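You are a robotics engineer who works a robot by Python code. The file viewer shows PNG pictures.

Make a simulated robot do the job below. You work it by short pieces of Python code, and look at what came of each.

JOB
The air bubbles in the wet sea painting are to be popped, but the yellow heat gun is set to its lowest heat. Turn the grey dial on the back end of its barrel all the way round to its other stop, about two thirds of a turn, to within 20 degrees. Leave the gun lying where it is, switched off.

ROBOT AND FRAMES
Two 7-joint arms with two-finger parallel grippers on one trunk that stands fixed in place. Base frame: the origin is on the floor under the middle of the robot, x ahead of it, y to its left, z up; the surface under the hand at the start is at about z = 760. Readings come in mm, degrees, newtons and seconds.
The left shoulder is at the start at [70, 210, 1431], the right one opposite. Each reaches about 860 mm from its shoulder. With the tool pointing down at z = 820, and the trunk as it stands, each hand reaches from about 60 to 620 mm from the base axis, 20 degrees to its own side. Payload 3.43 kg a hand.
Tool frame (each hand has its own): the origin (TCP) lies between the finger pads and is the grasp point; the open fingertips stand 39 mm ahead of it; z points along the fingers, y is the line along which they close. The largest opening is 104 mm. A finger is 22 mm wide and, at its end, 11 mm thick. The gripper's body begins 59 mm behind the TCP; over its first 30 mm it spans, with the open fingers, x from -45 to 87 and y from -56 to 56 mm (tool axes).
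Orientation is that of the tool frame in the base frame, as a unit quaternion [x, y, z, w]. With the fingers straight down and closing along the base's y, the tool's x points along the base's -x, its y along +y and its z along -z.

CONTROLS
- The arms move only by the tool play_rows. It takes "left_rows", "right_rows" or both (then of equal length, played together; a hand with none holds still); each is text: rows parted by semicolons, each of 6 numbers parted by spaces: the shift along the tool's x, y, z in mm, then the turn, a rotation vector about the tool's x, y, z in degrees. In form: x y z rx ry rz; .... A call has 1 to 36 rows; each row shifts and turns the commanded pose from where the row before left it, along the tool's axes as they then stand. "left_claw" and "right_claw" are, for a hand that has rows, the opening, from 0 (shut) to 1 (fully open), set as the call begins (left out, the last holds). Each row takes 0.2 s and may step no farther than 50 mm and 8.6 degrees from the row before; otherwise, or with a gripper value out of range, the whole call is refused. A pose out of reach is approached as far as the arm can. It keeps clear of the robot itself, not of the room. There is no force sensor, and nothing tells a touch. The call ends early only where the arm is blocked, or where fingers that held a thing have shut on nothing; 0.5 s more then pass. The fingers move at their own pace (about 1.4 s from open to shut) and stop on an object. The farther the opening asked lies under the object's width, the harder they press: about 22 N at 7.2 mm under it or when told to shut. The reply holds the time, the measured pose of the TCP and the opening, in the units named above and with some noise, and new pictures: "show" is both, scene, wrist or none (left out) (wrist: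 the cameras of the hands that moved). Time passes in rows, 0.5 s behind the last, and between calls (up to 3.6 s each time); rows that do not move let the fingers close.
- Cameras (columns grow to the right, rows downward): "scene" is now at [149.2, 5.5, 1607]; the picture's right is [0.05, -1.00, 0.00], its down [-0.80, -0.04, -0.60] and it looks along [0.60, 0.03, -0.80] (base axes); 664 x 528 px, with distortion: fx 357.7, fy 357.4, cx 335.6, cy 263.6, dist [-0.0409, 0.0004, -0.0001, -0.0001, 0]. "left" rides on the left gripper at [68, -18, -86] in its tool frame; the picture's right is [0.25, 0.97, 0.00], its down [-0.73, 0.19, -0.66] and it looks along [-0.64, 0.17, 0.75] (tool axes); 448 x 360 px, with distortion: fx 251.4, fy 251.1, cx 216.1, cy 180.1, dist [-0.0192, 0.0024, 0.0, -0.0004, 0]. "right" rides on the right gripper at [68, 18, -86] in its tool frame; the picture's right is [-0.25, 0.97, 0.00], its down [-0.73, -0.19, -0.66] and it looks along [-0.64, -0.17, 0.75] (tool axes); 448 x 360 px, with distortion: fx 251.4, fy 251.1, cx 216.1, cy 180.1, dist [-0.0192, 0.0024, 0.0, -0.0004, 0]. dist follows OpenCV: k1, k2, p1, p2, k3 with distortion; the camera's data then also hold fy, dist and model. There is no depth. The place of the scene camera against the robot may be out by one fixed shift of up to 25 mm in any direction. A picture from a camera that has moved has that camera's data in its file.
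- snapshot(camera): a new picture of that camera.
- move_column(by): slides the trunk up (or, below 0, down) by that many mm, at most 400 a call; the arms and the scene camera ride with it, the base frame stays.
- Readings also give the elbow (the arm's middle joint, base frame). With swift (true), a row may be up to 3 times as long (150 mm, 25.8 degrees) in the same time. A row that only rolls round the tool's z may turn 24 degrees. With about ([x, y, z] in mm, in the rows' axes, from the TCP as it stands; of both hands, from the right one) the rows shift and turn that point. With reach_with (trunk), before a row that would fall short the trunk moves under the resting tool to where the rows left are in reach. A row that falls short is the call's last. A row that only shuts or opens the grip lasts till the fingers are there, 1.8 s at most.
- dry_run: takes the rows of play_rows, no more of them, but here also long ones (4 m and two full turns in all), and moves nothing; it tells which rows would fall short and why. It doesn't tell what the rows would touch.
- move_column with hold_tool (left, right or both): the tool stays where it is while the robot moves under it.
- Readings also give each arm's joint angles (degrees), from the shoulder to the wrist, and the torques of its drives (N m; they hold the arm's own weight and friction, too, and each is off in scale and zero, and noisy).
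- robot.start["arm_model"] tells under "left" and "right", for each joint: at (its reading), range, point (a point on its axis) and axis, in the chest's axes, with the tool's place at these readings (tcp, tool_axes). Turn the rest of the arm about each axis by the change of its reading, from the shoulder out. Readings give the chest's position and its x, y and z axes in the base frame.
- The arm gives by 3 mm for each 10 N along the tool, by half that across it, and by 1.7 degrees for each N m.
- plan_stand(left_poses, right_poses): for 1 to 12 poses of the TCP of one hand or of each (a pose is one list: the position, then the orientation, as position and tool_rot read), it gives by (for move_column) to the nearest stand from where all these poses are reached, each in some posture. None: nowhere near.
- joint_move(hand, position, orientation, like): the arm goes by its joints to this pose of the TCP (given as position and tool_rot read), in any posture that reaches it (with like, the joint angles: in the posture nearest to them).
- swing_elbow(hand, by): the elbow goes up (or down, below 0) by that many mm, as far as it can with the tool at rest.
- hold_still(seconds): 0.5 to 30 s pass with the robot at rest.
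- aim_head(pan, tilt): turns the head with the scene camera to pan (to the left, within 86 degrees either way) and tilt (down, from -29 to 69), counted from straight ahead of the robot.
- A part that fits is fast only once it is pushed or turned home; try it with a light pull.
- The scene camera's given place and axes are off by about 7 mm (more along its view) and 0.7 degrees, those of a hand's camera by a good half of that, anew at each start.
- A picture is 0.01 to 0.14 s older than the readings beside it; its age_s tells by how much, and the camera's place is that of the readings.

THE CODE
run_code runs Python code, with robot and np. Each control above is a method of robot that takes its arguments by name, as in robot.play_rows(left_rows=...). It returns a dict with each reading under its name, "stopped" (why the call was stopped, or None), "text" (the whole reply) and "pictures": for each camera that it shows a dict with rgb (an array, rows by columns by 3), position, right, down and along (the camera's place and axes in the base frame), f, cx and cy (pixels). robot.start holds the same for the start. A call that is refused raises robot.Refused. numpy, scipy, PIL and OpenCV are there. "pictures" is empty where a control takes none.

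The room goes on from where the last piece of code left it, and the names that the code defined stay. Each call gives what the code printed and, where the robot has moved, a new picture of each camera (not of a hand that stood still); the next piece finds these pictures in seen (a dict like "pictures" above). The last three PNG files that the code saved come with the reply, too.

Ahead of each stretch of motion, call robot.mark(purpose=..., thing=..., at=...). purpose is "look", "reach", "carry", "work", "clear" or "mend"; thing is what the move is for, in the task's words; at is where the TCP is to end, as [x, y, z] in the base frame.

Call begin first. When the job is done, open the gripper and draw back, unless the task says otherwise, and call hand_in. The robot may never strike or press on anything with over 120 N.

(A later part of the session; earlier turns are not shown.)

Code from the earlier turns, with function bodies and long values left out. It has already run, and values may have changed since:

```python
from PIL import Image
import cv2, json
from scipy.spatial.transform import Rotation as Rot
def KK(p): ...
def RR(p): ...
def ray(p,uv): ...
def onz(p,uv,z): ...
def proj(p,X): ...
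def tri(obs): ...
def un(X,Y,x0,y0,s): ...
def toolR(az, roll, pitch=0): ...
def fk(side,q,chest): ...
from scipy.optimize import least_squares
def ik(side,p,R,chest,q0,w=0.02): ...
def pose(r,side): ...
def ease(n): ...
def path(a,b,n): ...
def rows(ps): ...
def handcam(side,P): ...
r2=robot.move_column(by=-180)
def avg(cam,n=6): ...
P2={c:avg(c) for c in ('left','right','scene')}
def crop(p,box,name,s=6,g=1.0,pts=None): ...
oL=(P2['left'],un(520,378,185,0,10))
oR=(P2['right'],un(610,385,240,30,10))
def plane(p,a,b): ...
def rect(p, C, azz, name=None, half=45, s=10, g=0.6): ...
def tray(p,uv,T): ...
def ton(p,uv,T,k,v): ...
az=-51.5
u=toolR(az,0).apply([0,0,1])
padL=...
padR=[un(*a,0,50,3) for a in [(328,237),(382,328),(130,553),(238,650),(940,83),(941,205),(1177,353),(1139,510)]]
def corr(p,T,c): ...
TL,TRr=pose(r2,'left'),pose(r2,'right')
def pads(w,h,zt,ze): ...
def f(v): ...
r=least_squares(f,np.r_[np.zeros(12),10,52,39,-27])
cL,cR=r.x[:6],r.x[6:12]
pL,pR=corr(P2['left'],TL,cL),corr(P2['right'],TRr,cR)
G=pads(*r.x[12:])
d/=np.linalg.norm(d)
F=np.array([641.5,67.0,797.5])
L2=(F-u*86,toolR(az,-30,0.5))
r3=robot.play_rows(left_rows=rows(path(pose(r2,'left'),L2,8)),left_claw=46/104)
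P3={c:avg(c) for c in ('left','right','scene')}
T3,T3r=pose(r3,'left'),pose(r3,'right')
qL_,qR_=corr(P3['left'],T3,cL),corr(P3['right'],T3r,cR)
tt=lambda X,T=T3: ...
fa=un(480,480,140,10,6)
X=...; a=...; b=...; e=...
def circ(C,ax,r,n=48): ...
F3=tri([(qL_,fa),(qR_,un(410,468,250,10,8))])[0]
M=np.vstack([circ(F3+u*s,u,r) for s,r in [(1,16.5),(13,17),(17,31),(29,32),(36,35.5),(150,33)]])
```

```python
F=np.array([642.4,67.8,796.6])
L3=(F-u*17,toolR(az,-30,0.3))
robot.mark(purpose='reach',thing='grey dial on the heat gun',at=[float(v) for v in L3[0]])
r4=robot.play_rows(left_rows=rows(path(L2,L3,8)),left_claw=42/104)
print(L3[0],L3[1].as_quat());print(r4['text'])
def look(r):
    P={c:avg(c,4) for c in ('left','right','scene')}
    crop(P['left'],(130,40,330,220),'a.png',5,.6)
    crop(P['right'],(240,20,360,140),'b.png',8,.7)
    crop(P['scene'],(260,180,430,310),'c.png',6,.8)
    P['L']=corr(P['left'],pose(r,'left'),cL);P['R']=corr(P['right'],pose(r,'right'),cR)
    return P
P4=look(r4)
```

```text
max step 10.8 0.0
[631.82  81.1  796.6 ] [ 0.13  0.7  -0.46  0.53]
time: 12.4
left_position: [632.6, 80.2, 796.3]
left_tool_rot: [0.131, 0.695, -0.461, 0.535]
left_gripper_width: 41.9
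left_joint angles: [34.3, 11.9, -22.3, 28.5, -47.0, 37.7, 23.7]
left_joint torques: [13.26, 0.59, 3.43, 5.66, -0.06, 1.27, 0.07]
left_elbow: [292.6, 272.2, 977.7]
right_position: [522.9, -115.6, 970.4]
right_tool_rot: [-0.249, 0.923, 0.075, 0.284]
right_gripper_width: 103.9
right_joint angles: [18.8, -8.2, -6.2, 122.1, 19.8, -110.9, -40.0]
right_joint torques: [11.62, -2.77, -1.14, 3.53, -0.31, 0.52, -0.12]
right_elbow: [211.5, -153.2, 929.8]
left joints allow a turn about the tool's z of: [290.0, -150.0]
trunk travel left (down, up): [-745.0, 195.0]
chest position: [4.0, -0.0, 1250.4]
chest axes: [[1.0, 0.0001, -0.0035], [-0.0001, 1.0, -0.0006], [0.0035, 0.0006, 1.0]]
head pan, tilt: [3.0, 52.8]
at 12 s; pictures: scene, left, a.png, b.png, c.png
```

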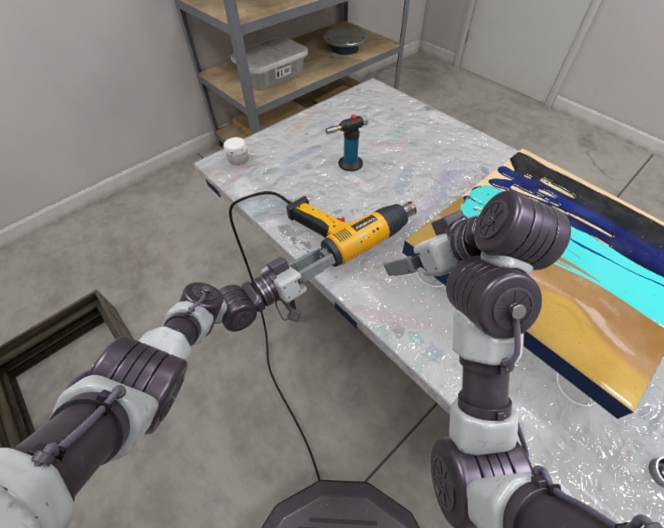

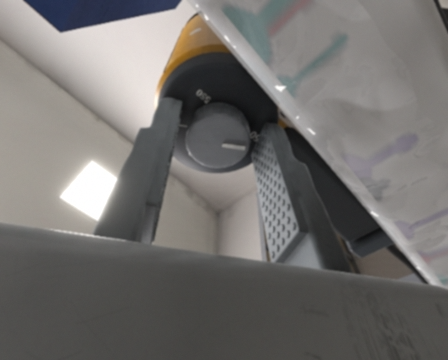

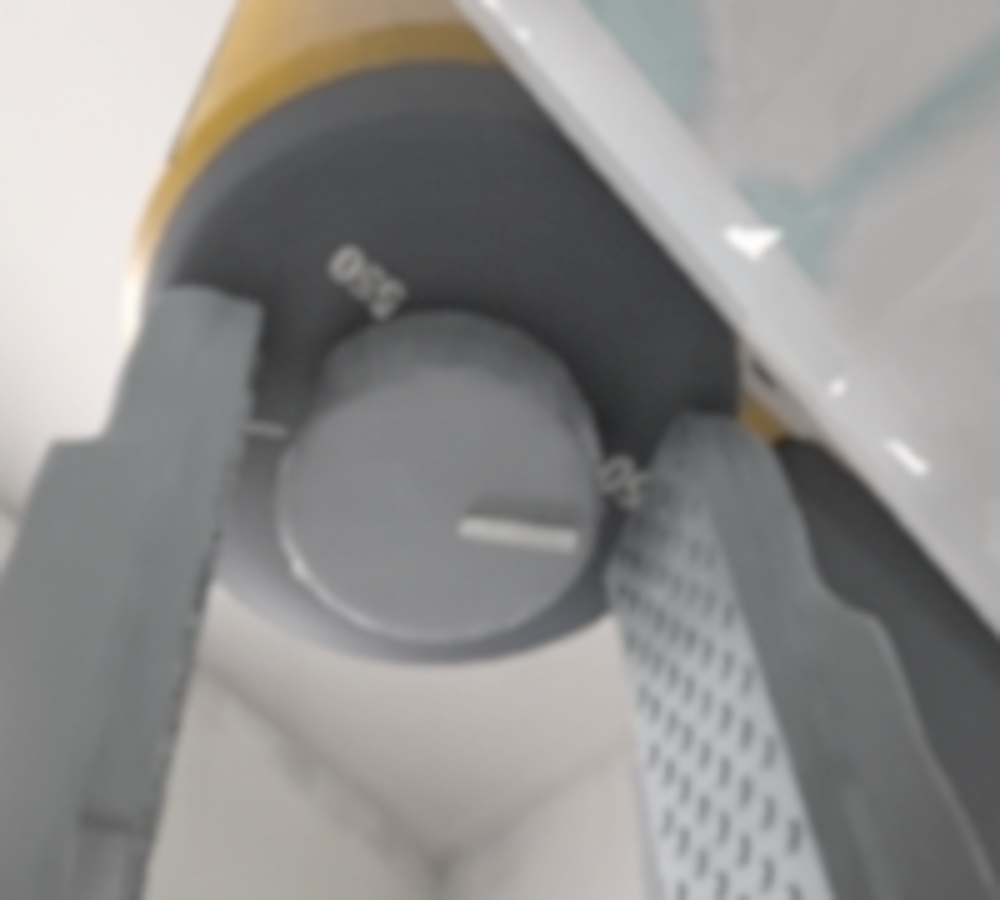

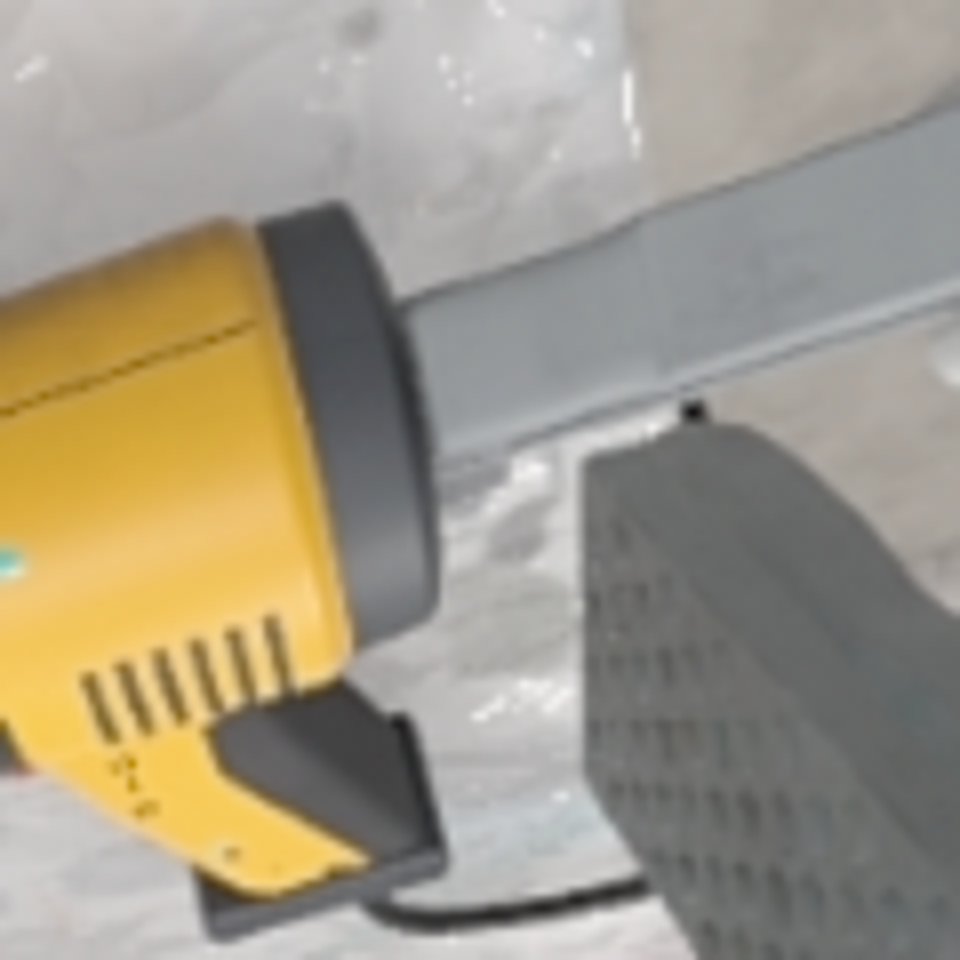

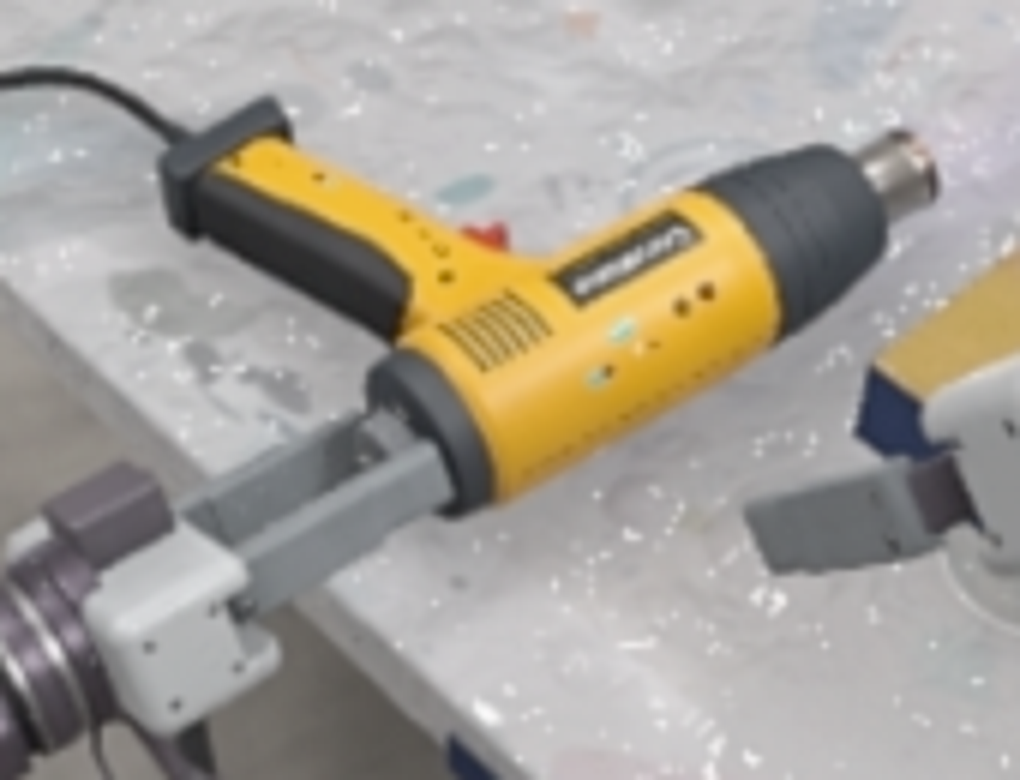

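```python
T4=pose(r4,'left')
fa=un(437,521,130,40,5)
for z in (14,15.5,17): print(ton(P4['L'],fa,T4,2,z))
print('tips',ton(P4['L'],un(262,305,130,40,5),T4,0,10.2),ton(P4['L'],un(690,412,130,40,5),T4,0,10.2),ton(P4['L'],un(610,570,130,40,5),T4,0,-10.2))
X,e=tri([(P4['L'],fa),(qL_,un(480,480,140,10,6))]);print(X,e,tt(X,T4))
C=T4[0]+T4[1].apply(ton(P4['L'],fa,T4,2,15.5))
Image.fromarray(np.hstack([rect(P4['L'],C,az,half=35),rect(P4['L'],C+u*12.5,az,half=35)])).save('a.png')
def shift(a,b,box):
    A=cv2.cvtColor(a['rgb'],cv2.COLOR_RGB2GRAY);B=cv2.cvtColor(b['rgb'],cv2.COLOR_RGB2GRAY)
    p=np.array(box,np.float32).reshape(-1,1,2);q,_,_=cv2.calcOpticalFlowPyrLK(A,B,p,None,winSize=(13,13),maxLevel=2);return (q-p)[:,0]
gR=[(200,109),(228,102),(240,90),(263,104),(269,134)];gS=[(292,208),(305,200),(410,209),(366,223)]
print(shift(P3['right'],P4['right'],gR),shift(P3['scene'],P4['scene'],gS))
```

```text
[ 0.65 -0.69 14.  ]
[-0.29 -0.44 15.5 ]
[-1.23 -0.19 17.  ]
tips [ 10.2  -21.23  31.14] [10.2  24.51 30.57] [-10.2   22.76  29.05]
[642.32  68.07 796.53] [0.3, 0.3] [-0.24 -0.1  15.54]
[[0.08 0.14]
 [0.06 0.22]
 [0.01 0.18]
 [0.11 0.2 ]
 [0.15 0.06]] [[-0.07  0.04]
 [-0.11  0.01]
 [-0.07 -0.12]
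 [-0.05 -0.06]]
at 12 s; pictures: a.png
```

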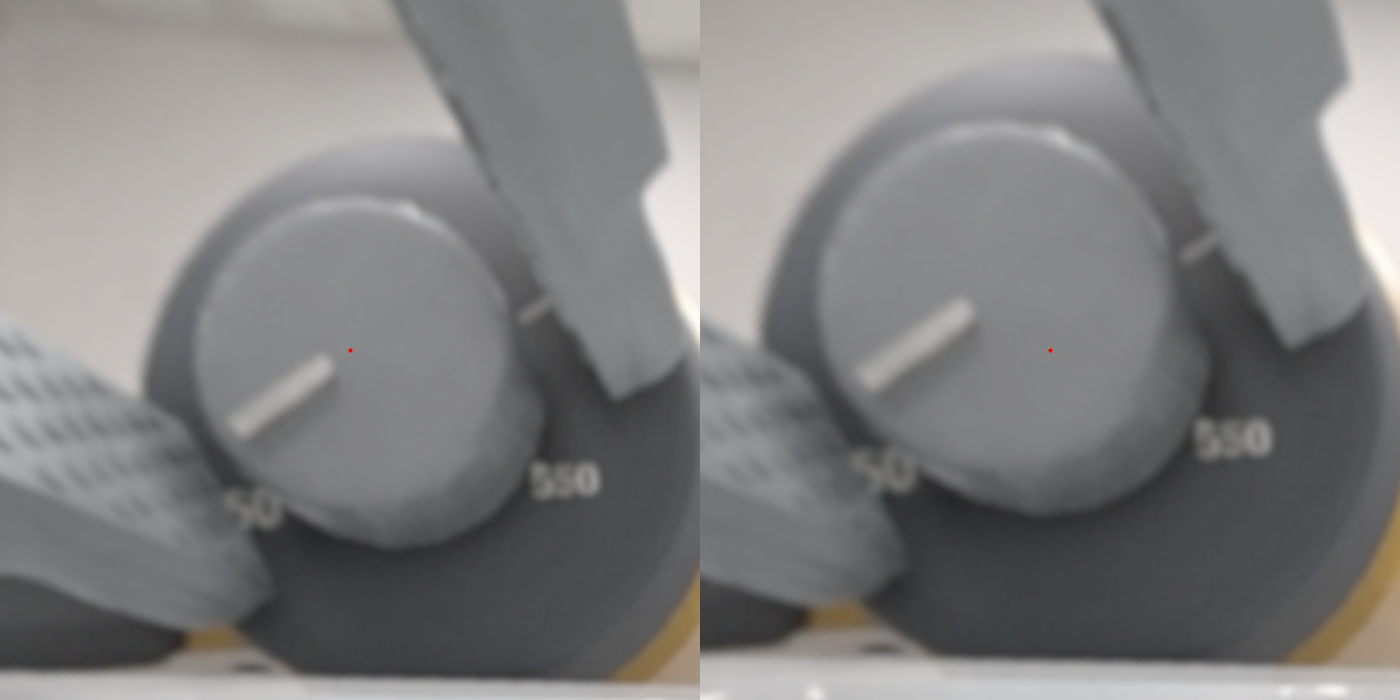

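```python
G0=T4[0]-u*2.5
robot.mark(purpose='reach',thing='grey dial on the heat gun',at=[float(v) for v in G0])
robot.play_rows(left_rows='0 0 -2.5 0 0 0')
r5=robot.play_rows(left_rows='0 0 0 0 0 0',left_claw=25/104)
print(r5['left_position'],r5['left_gripper_width'],r5['left_joint torques'],r5['stopped'])
P5=look(r5)
print(shift(P3['right'],P5['right'],gR),shift(P3['scene'],P5['scene'],gS))
if 27<r5['left_gripper_width']<36:
    robot.mark(purpose='work',thing='grey dial on the heat gun',at=[float(v) for v in G0])
    r6=robot.play_rows(left_rows='; '.join('0 0 0 0 0 %g'%a for a in (3,6,7,6,3)))
    print(r6['text']);P6=look(r6)
    print(shift(P3['right'],P6['right'],gR),shift(P3['scene'],P6['scene'],gS))
```

```text
[630.9, 82.4, 796.0] 32.1 [12.78, 0.49, 3.39, 6.1, -0.48, 1.39, 0.07] None
[[ 0.07  0.33]
 [ 0.16  0.55]
 [ 0.1   0.51]
 [-0.01  0.5 ]
 [-0.36  0.31]] [[-0.01 -0.27]
 [ 0.12 -0.27]
 [ 0.1  -0.07]
 [-0.17 -0.19]]
time: 16.2
left_position: [630.1, 82.3, 796.8]
left_tool_rot: [0.276, 0.651, -0.335, 0.622]
left_gripper_width: 32.1
left_joint angles: [31.5, 14.1, -26.8, 36.5, -39.7, 37.7, 7.4]
left_joint torques: [13.09, 1.41, 4.56, 6.31, 0.18, 1.68, 0.02]
left_elbow: [274.2, 283.1, 968.0]
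right_position: [523.4, -115.7, 970.1]
right_tool_rot: [-0.249, 0.923, 0.075, 0.284]
right_gripper_width: 103.9
right_joint angles: [18.8, -8.2, -6.1, 122.1, 19.8, -110.9, -40.1]
right_joint torques: [12.22, -1.88, -1.3, 3.97, -0.35, 0.41, -0.1]
right_elbow: [211.5, -153.2, 929.8]
left joints allow a turn about the tool's z of: [270.0, -180.0]
trunk travel left (down, up): [-745.0, 195.0]
chest position: [5.2, 0.8, 1250.5]
chest axes: [[1.0, -0.0001, -0.0039], [0.0001, 1.0, -0.0005], [0.0039, 0.0005, 1.0]]
head pan, tilt: [3.0, 52.8]
[[ 0.3   0.24]
 [ 0.26  0.43]
 [ 0.5   0.34]
 [ 0.36  0.35]
 [-0.02  0.23]] [[-0.05 -0.1 ]
 [-0.   -0.15]
 [-0.    0.04]
 [-0.1  -0.13]]
at 16 s; pictures: scene, left, a.png, b.png, c.png
```

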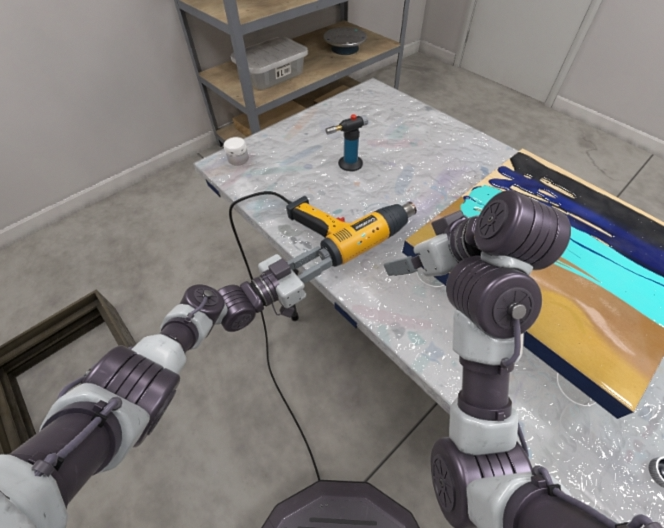

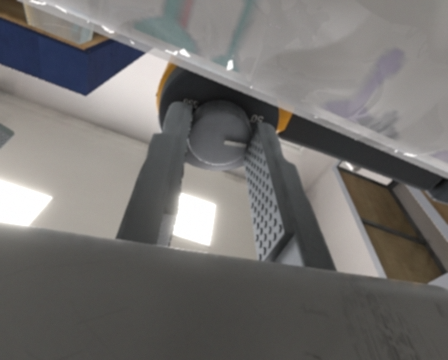

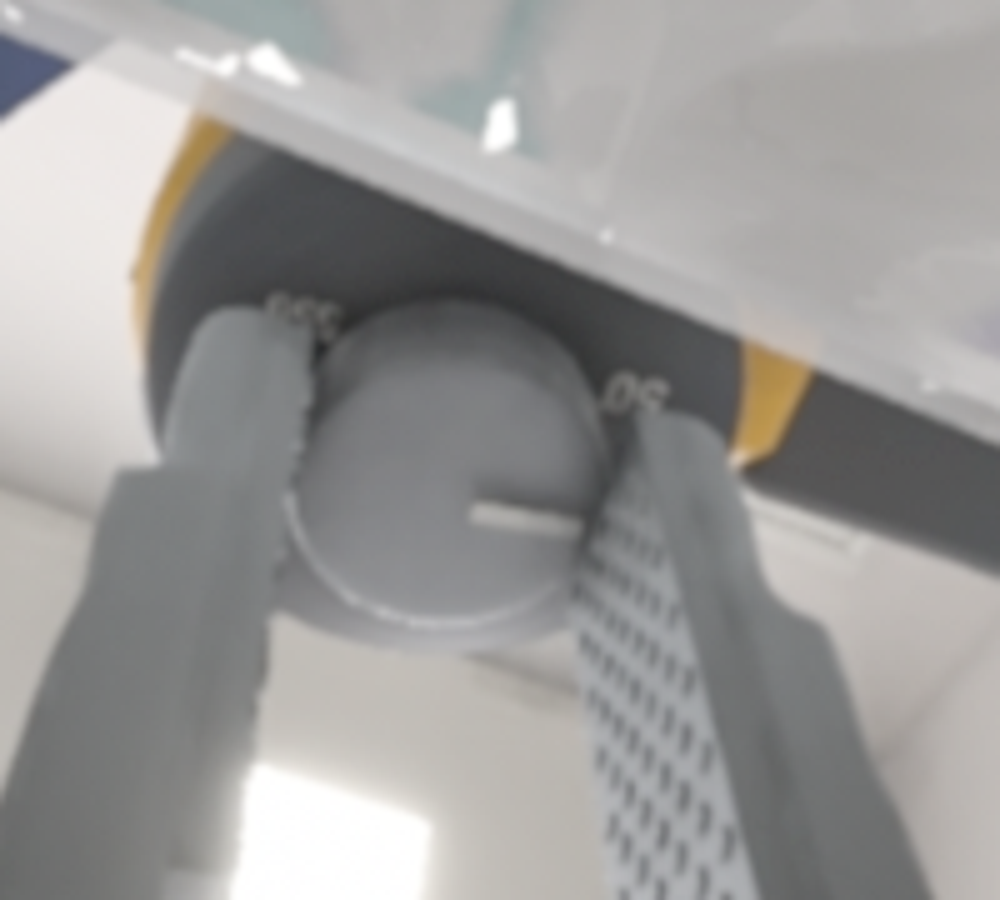

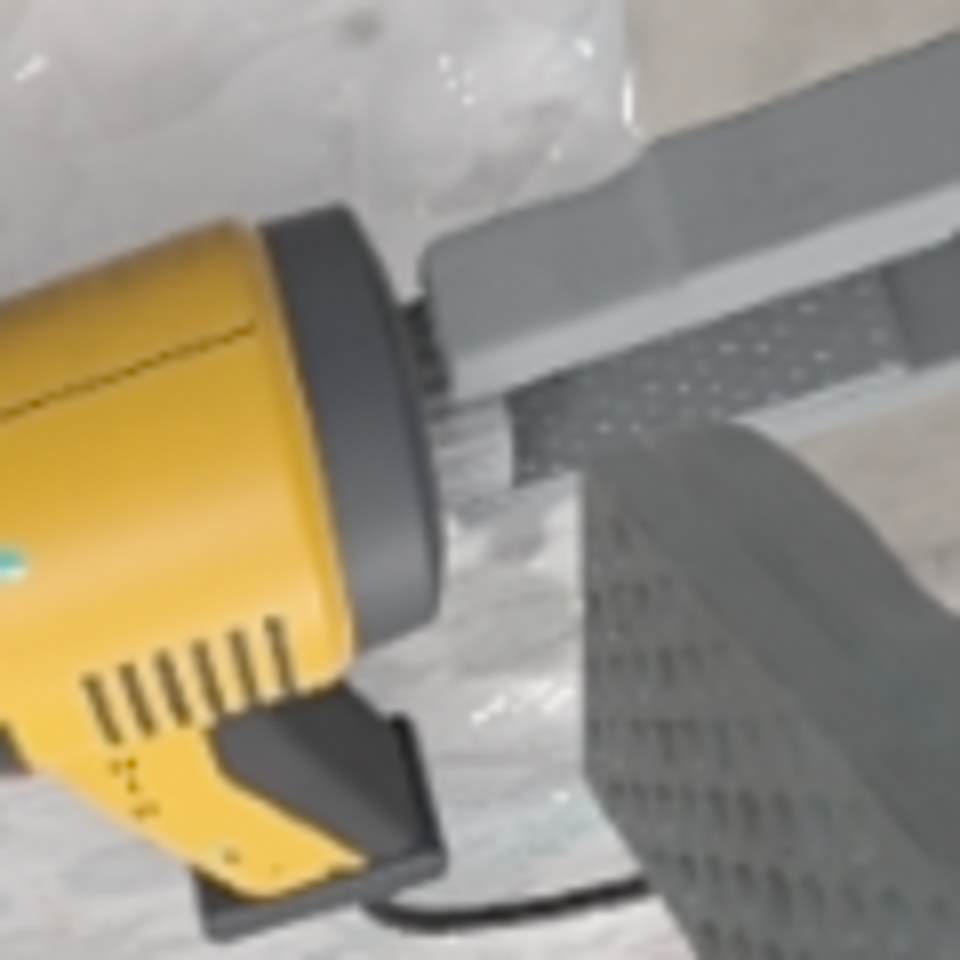

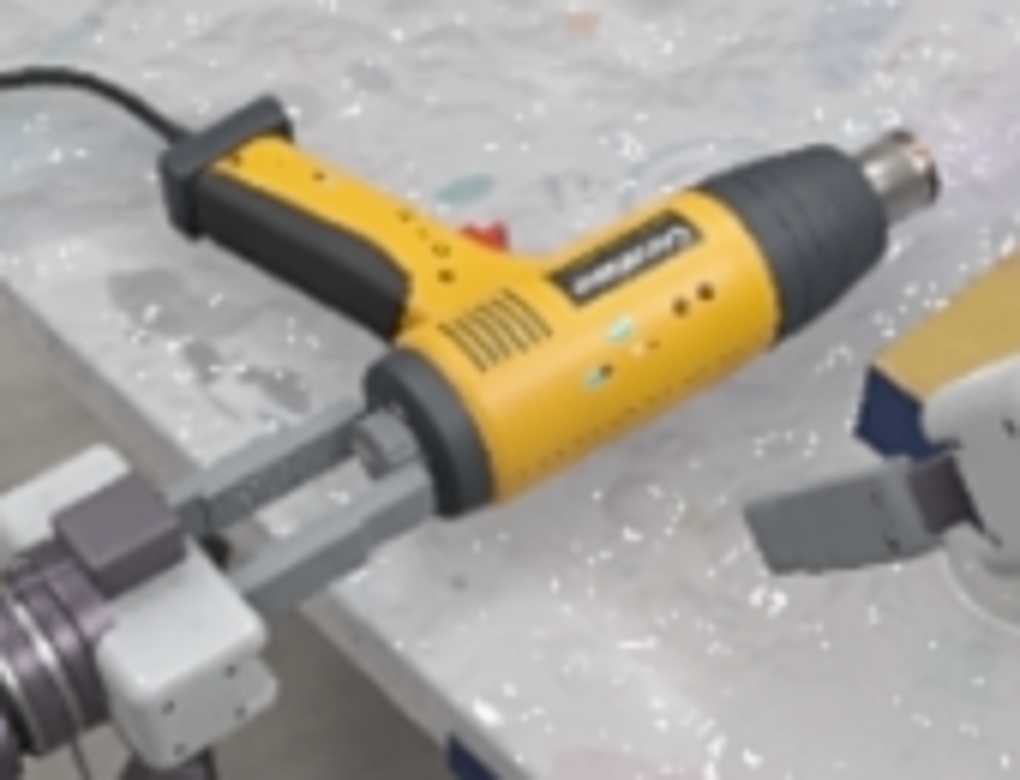

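```python
def roll(tot,n): return '; '.join('0 0 0 0 0 %.3f'%a for a in np.diff(ease(n))*tot)
def state(r,P,name='d.png'):
    T=pose(r,'left');rv=np.degrees((toolR(az,90).inv()*T[1]).as_rotvec())
    print('roll',round(90+rv[2],1),'z axis',T[1].apply([0,0,1])*100,'pos',T[0],'width',r['left_gripper_width'],r['stopped'])
    print(r['left_joint angles'],r['left_joint torques'],r['right_position'],r['chest position'])
    print(shift(P3['right'],P['right'],gR).ravel(),shift(P3['scene'],P['scene'],gS).ravel())
    C=T[0]+T[1].apply([0,0,18.5])
    Image.fromarray(np.hstack([rect(P['L'],C,az,half=35),rect(P['L'],C+u*13.5,az,half=35)])).save(name)
robot.mark(purpose='work',thing='grey dial on the heat gun',at=[float(v) for v in G0])
r7=robot.play_rows(left_rows=roll(165,17))
P7=look(r7);state(r7,P7)
```

```text
roll 160.0 z axis [ 61.87 -78.57   0.23] pos [630.2  82.3 798.2] width 32.1 None
[36.4, 21.1, -74.5, 43.5, 19.6, 41.5, -104.8] [12.88, 1.9, 6.84, 2.66, 2.15, 0.72, 0.01] [523.3, -115.6, 970.1] [5.0, 0.8, 1250.5]
[ 0.29  0.66  0.16  0.6   0.23  0.56  0.28  0.51  0.84 -0.05] [-0.6   0.44 -0.67  0.24 -0.57 -0.37 -0.48 -0.21]
at 20 s; pictures: scene, left, b.png, c.png, d.png
```

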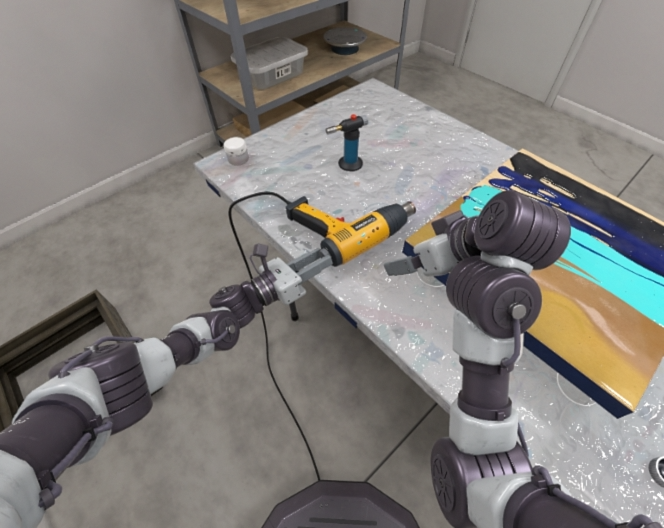

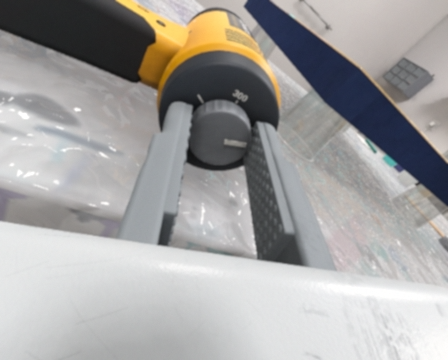

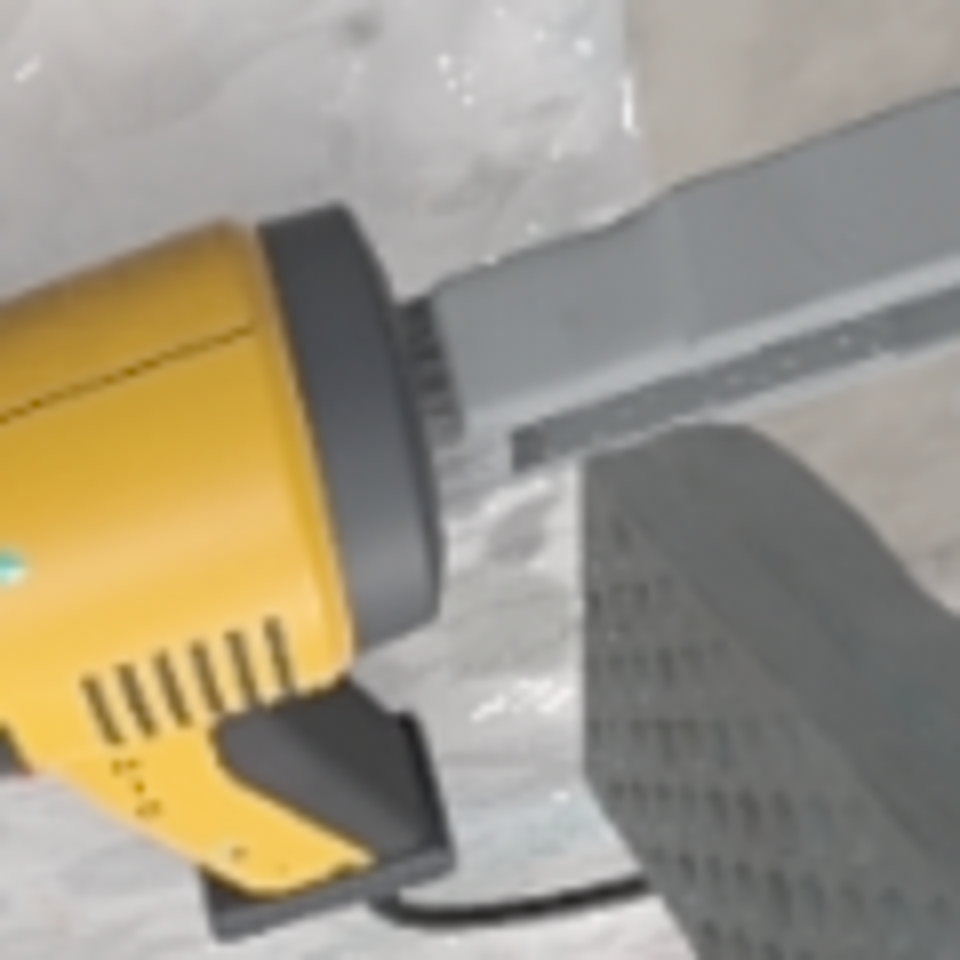

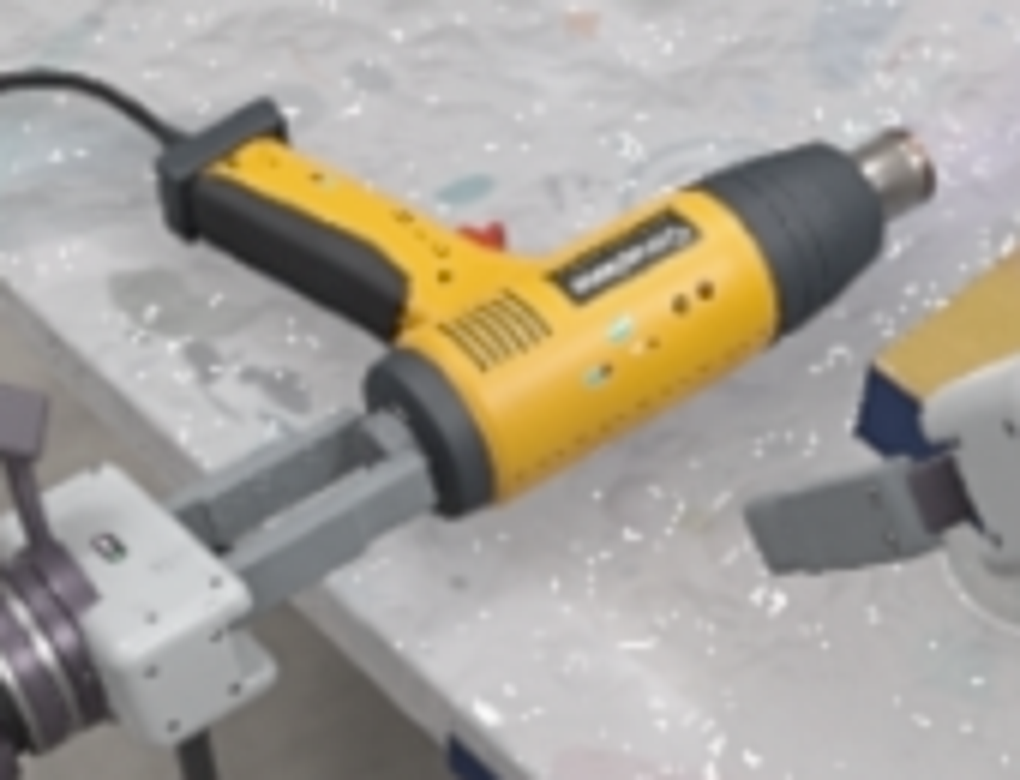

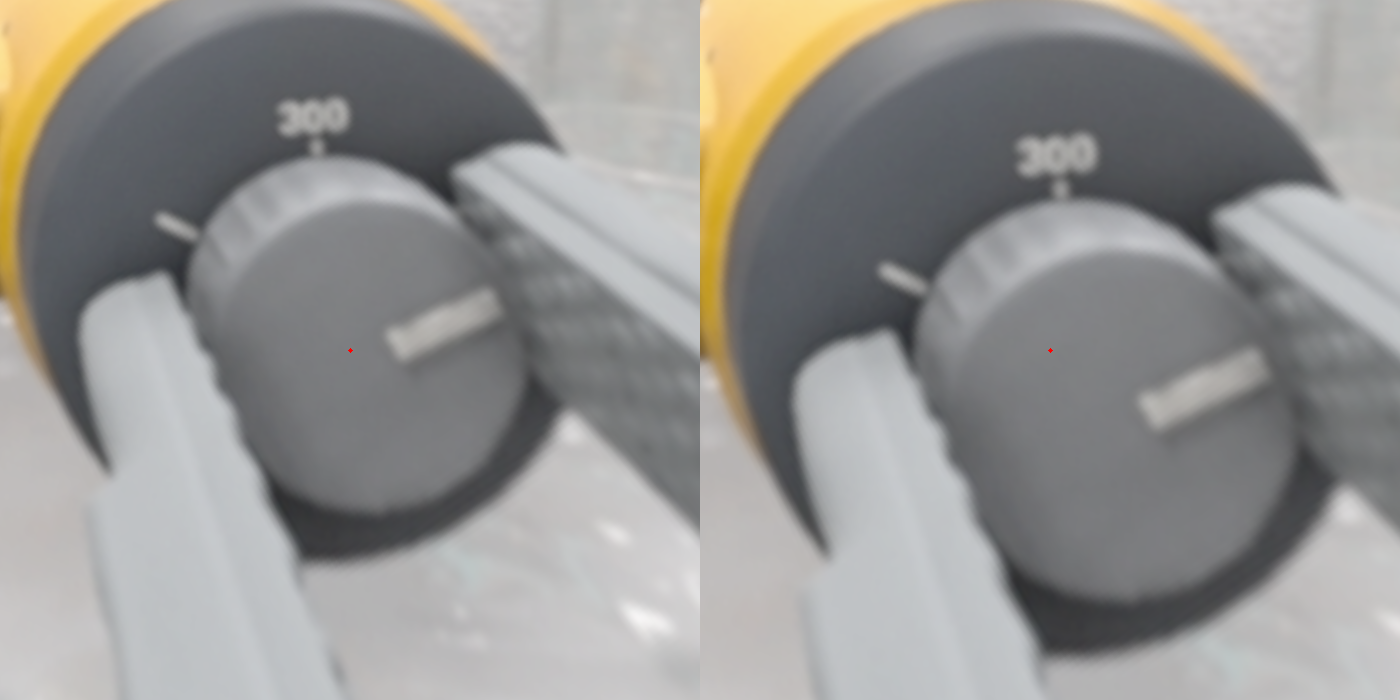

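```python
robot.mark(purpose='work',thing='grey dial on the heat gun',at=[float(v) for v in G0])
r8=robot.play_rows(left_rows='; '.join('0 0 0 0 0 %g'%a for a in (5,10,11,10,7,4.5,3,1.5)))
P8=look(r8);state(r8,P8)
```

```text
roll 211.4 z axis [ 61.87 -78.56   0.27] pos [629.8  82.5 797.8] width 32.1 None
[39.4, 19.0, -89.2, 36.8, 37.2, 39.4, -139.8] [13.06, 2.18, 5.77, 0.95, 2.12, 0.04, -0.15] [523.0, -115.9, 970.2] [3.9, 0.3, 1251.0]
[ 0.52 -0.23  0.48 -0.14  0.53 -0.33  0.7   0.1   1.49  1.39] [-0.82 -0.49 -0.91 -0.65 -0.67 -0.3  -0.15 -0.01]
at 22 s; pictures: scene, left, b.png, c.png, d.png
```

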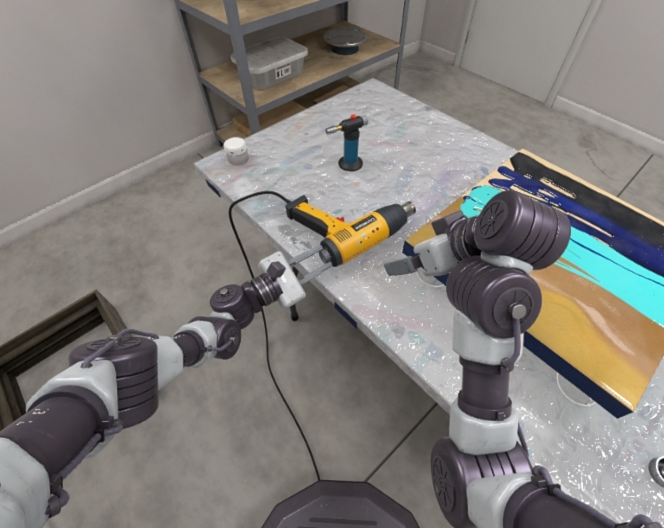

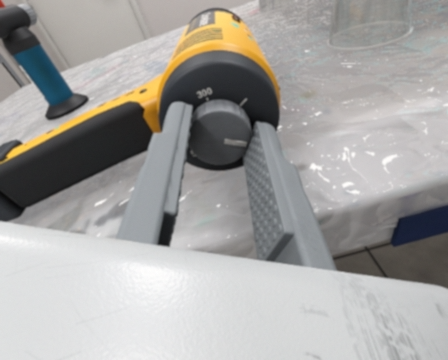

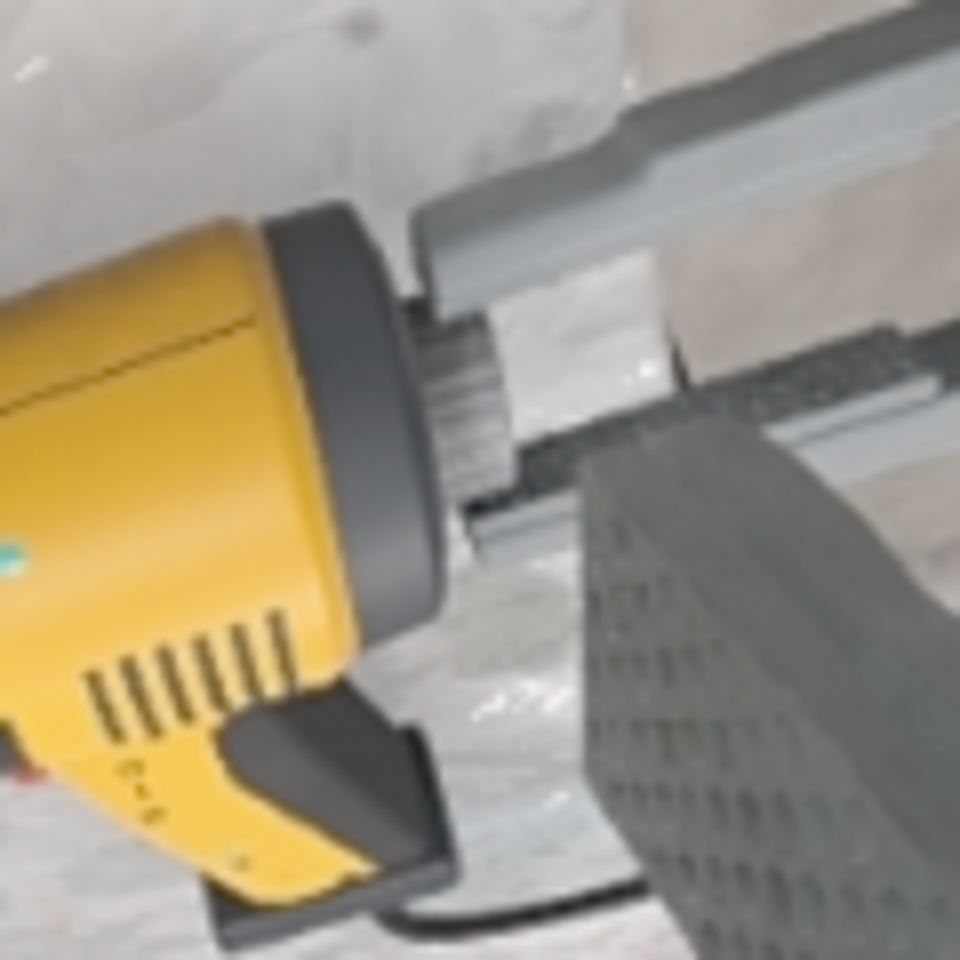

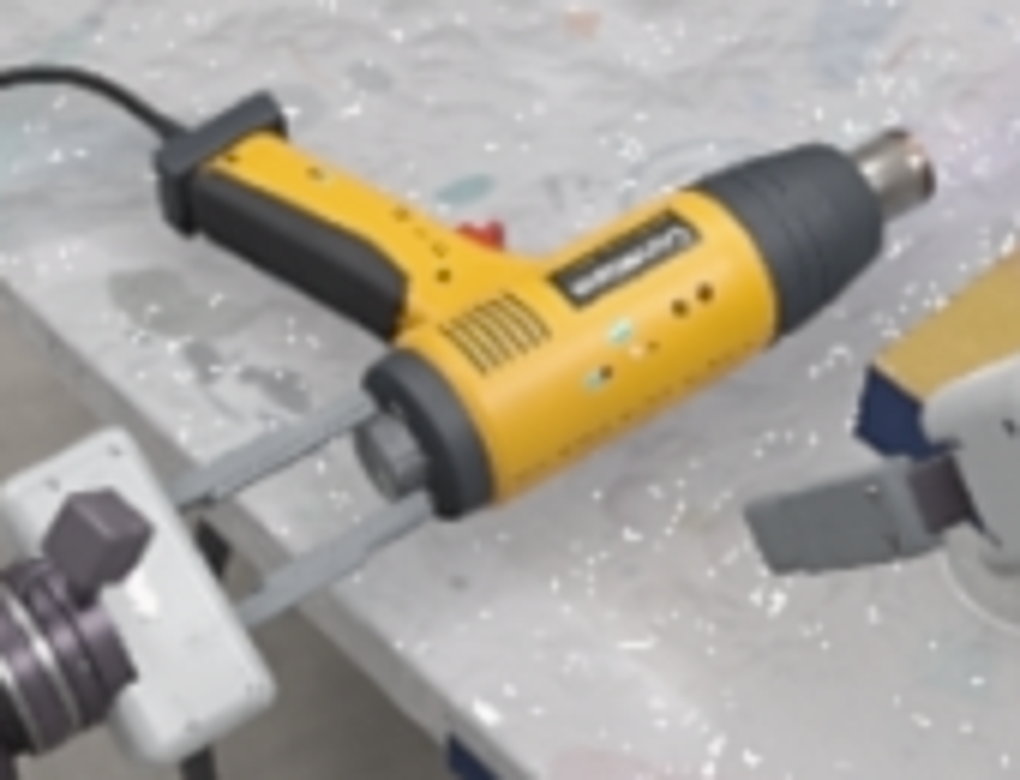

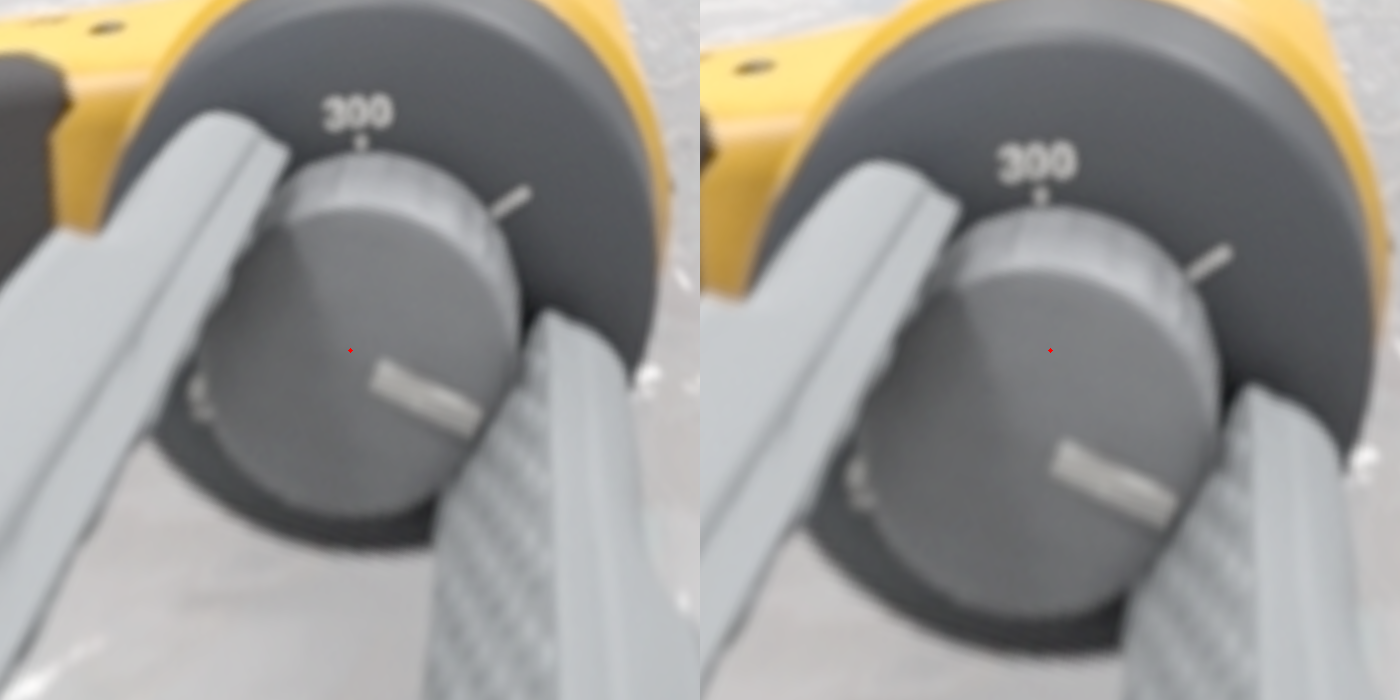

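```python
T8=pose(r8,'left')
E1=(T8[0]-u*80,T8[1]);E2=(T8[0]-u*140+[0,0,15],T8[1])
robot.mark(purpose='clear',thing='grey dial on the heat gun',at=[float(v) for v in E2[0]])
r9=robot.play_rows(left_rows='0 0 0 0 0 0',left_claw=46/104)
print(r9['left_gripper_width'],r9['stopped'])
if r9['left_gripper_width']>42:
    r10=robot.play_rows(left_rows='0 0 -8 0 0 0; 0 0 -18 0 0 0; 0 0 -27 0 0 0; 0 0 -27 0 0 0',show='wrist')
    print(r10['left_position'],r10['stopped'])
    if np.linalg.norm(np.array(r10['left_position'])-E1[0])<8:
        r11=robot.play_rows(left_rows=rows(path(E1,E2,5)),left_claw=1.0)
        print(r11['text'])
        P11=look(r11)
        print(shift(P3['right'],P11['right'],gR).ravel(),shift(P3['scene'],P11['scene'],gS).ravel())
        p10=corr(r10['pictures']['left'],pose(r10,'left'),cL)
        Image.fromarray(np.hstack([rect(p10,F+u*12,az,half=35),rect(P11['L'],F+u*12,az,half=35)])).save('d.png')
```

```text
45.9 None
[579.6, 144.6, 796.4] None
max step 18.2 0.0
time: 26.6
left_position: [542.3, 192.2, 811.5]
left_tool_rot: [0.53, -0.47, 0.695, 0.121]
left_gripper_width: 103.9
left_joint angles: [35.5, 41.8, -95.7, 63.3, 45.6, 34.5, -141.4]
left_joint torques: [9.74, 4.94, 6.5, 1.65, 2.15, 0.62, 0.03]
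left_elbow: [234.1, 426.4, 1017.0]
right_position: [523.1, -115.1, 970.3]
right_tool_rot: [-0.249, 0.923, 0.075, 0.285]
right_gripper_width: 103.9
right_joint angles: [18.8, -8.2, -6.0, 122.0, 19.9, -110.9, -40.2]
right_joint torques: [12.67, -2.16, -1.52, 3.47, -0.37, 0.51, -0.18]
right_elbow: [212.5, -154.4, 924.8]
left joints allow a turn about the tool's z of: [60.0, -360.0]
trunk travel left (down, up): [-745.0, 195.0]
chest position: [4.0, 1.4, 1251.2]
chest axes: [[1.0, 0.0, -0.0032], [0.0, 1.0, -0.0013], [0.0032, 0.0013, 1.0]]
head pan, tilt: [3.0, 52.8]
[ 0.39  0.76  0.2   0.71  0.39  0.67  0.31  0.32  1.03 -0.1 ] [-0.78  0.43 -0.76  0.19 -0.79 -0.53 -0.55 -0.33]
at 27 s; pictures: scene, left, b.png, c.png, d.png
```

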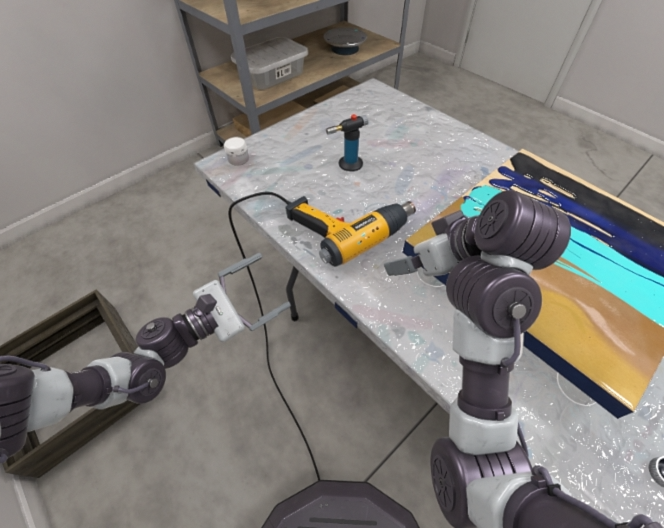

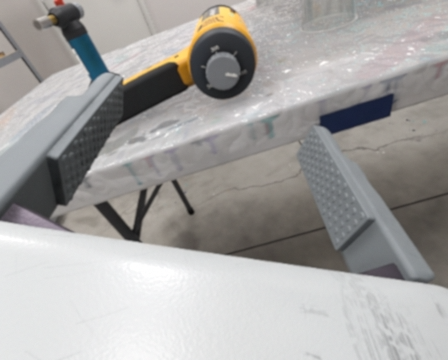

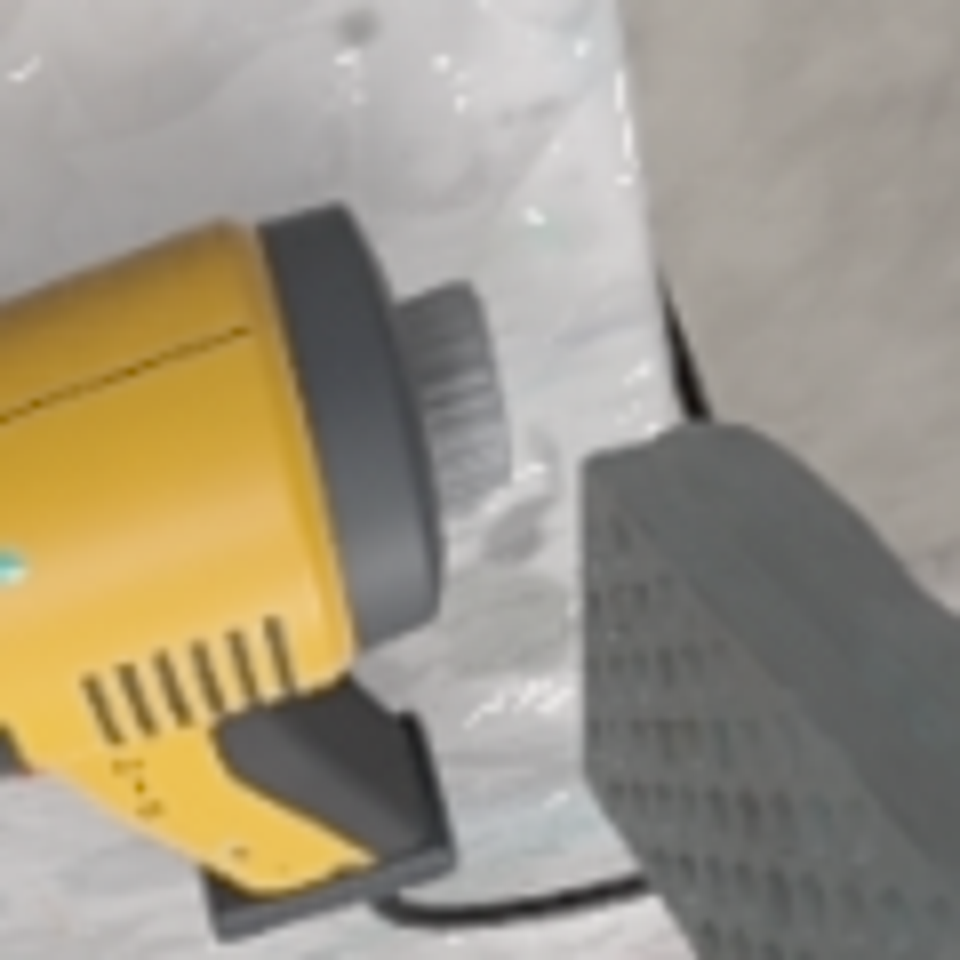

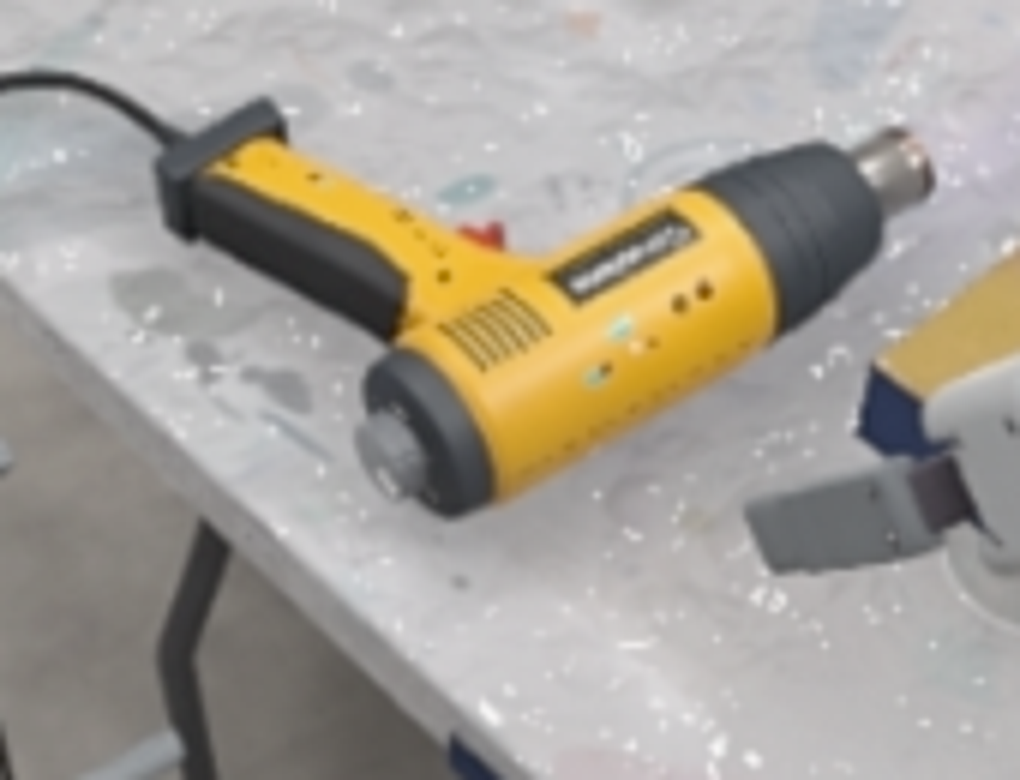

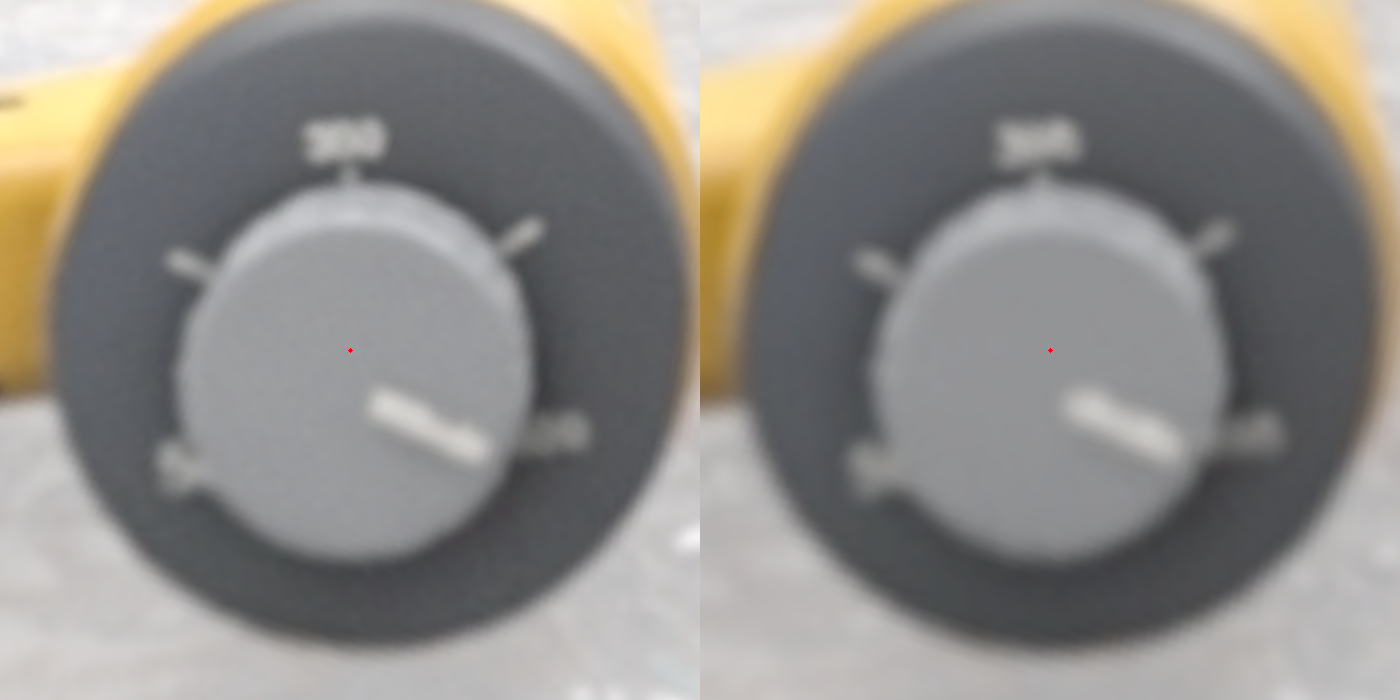

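Request:
hand_in()

```text
Handed in.
```

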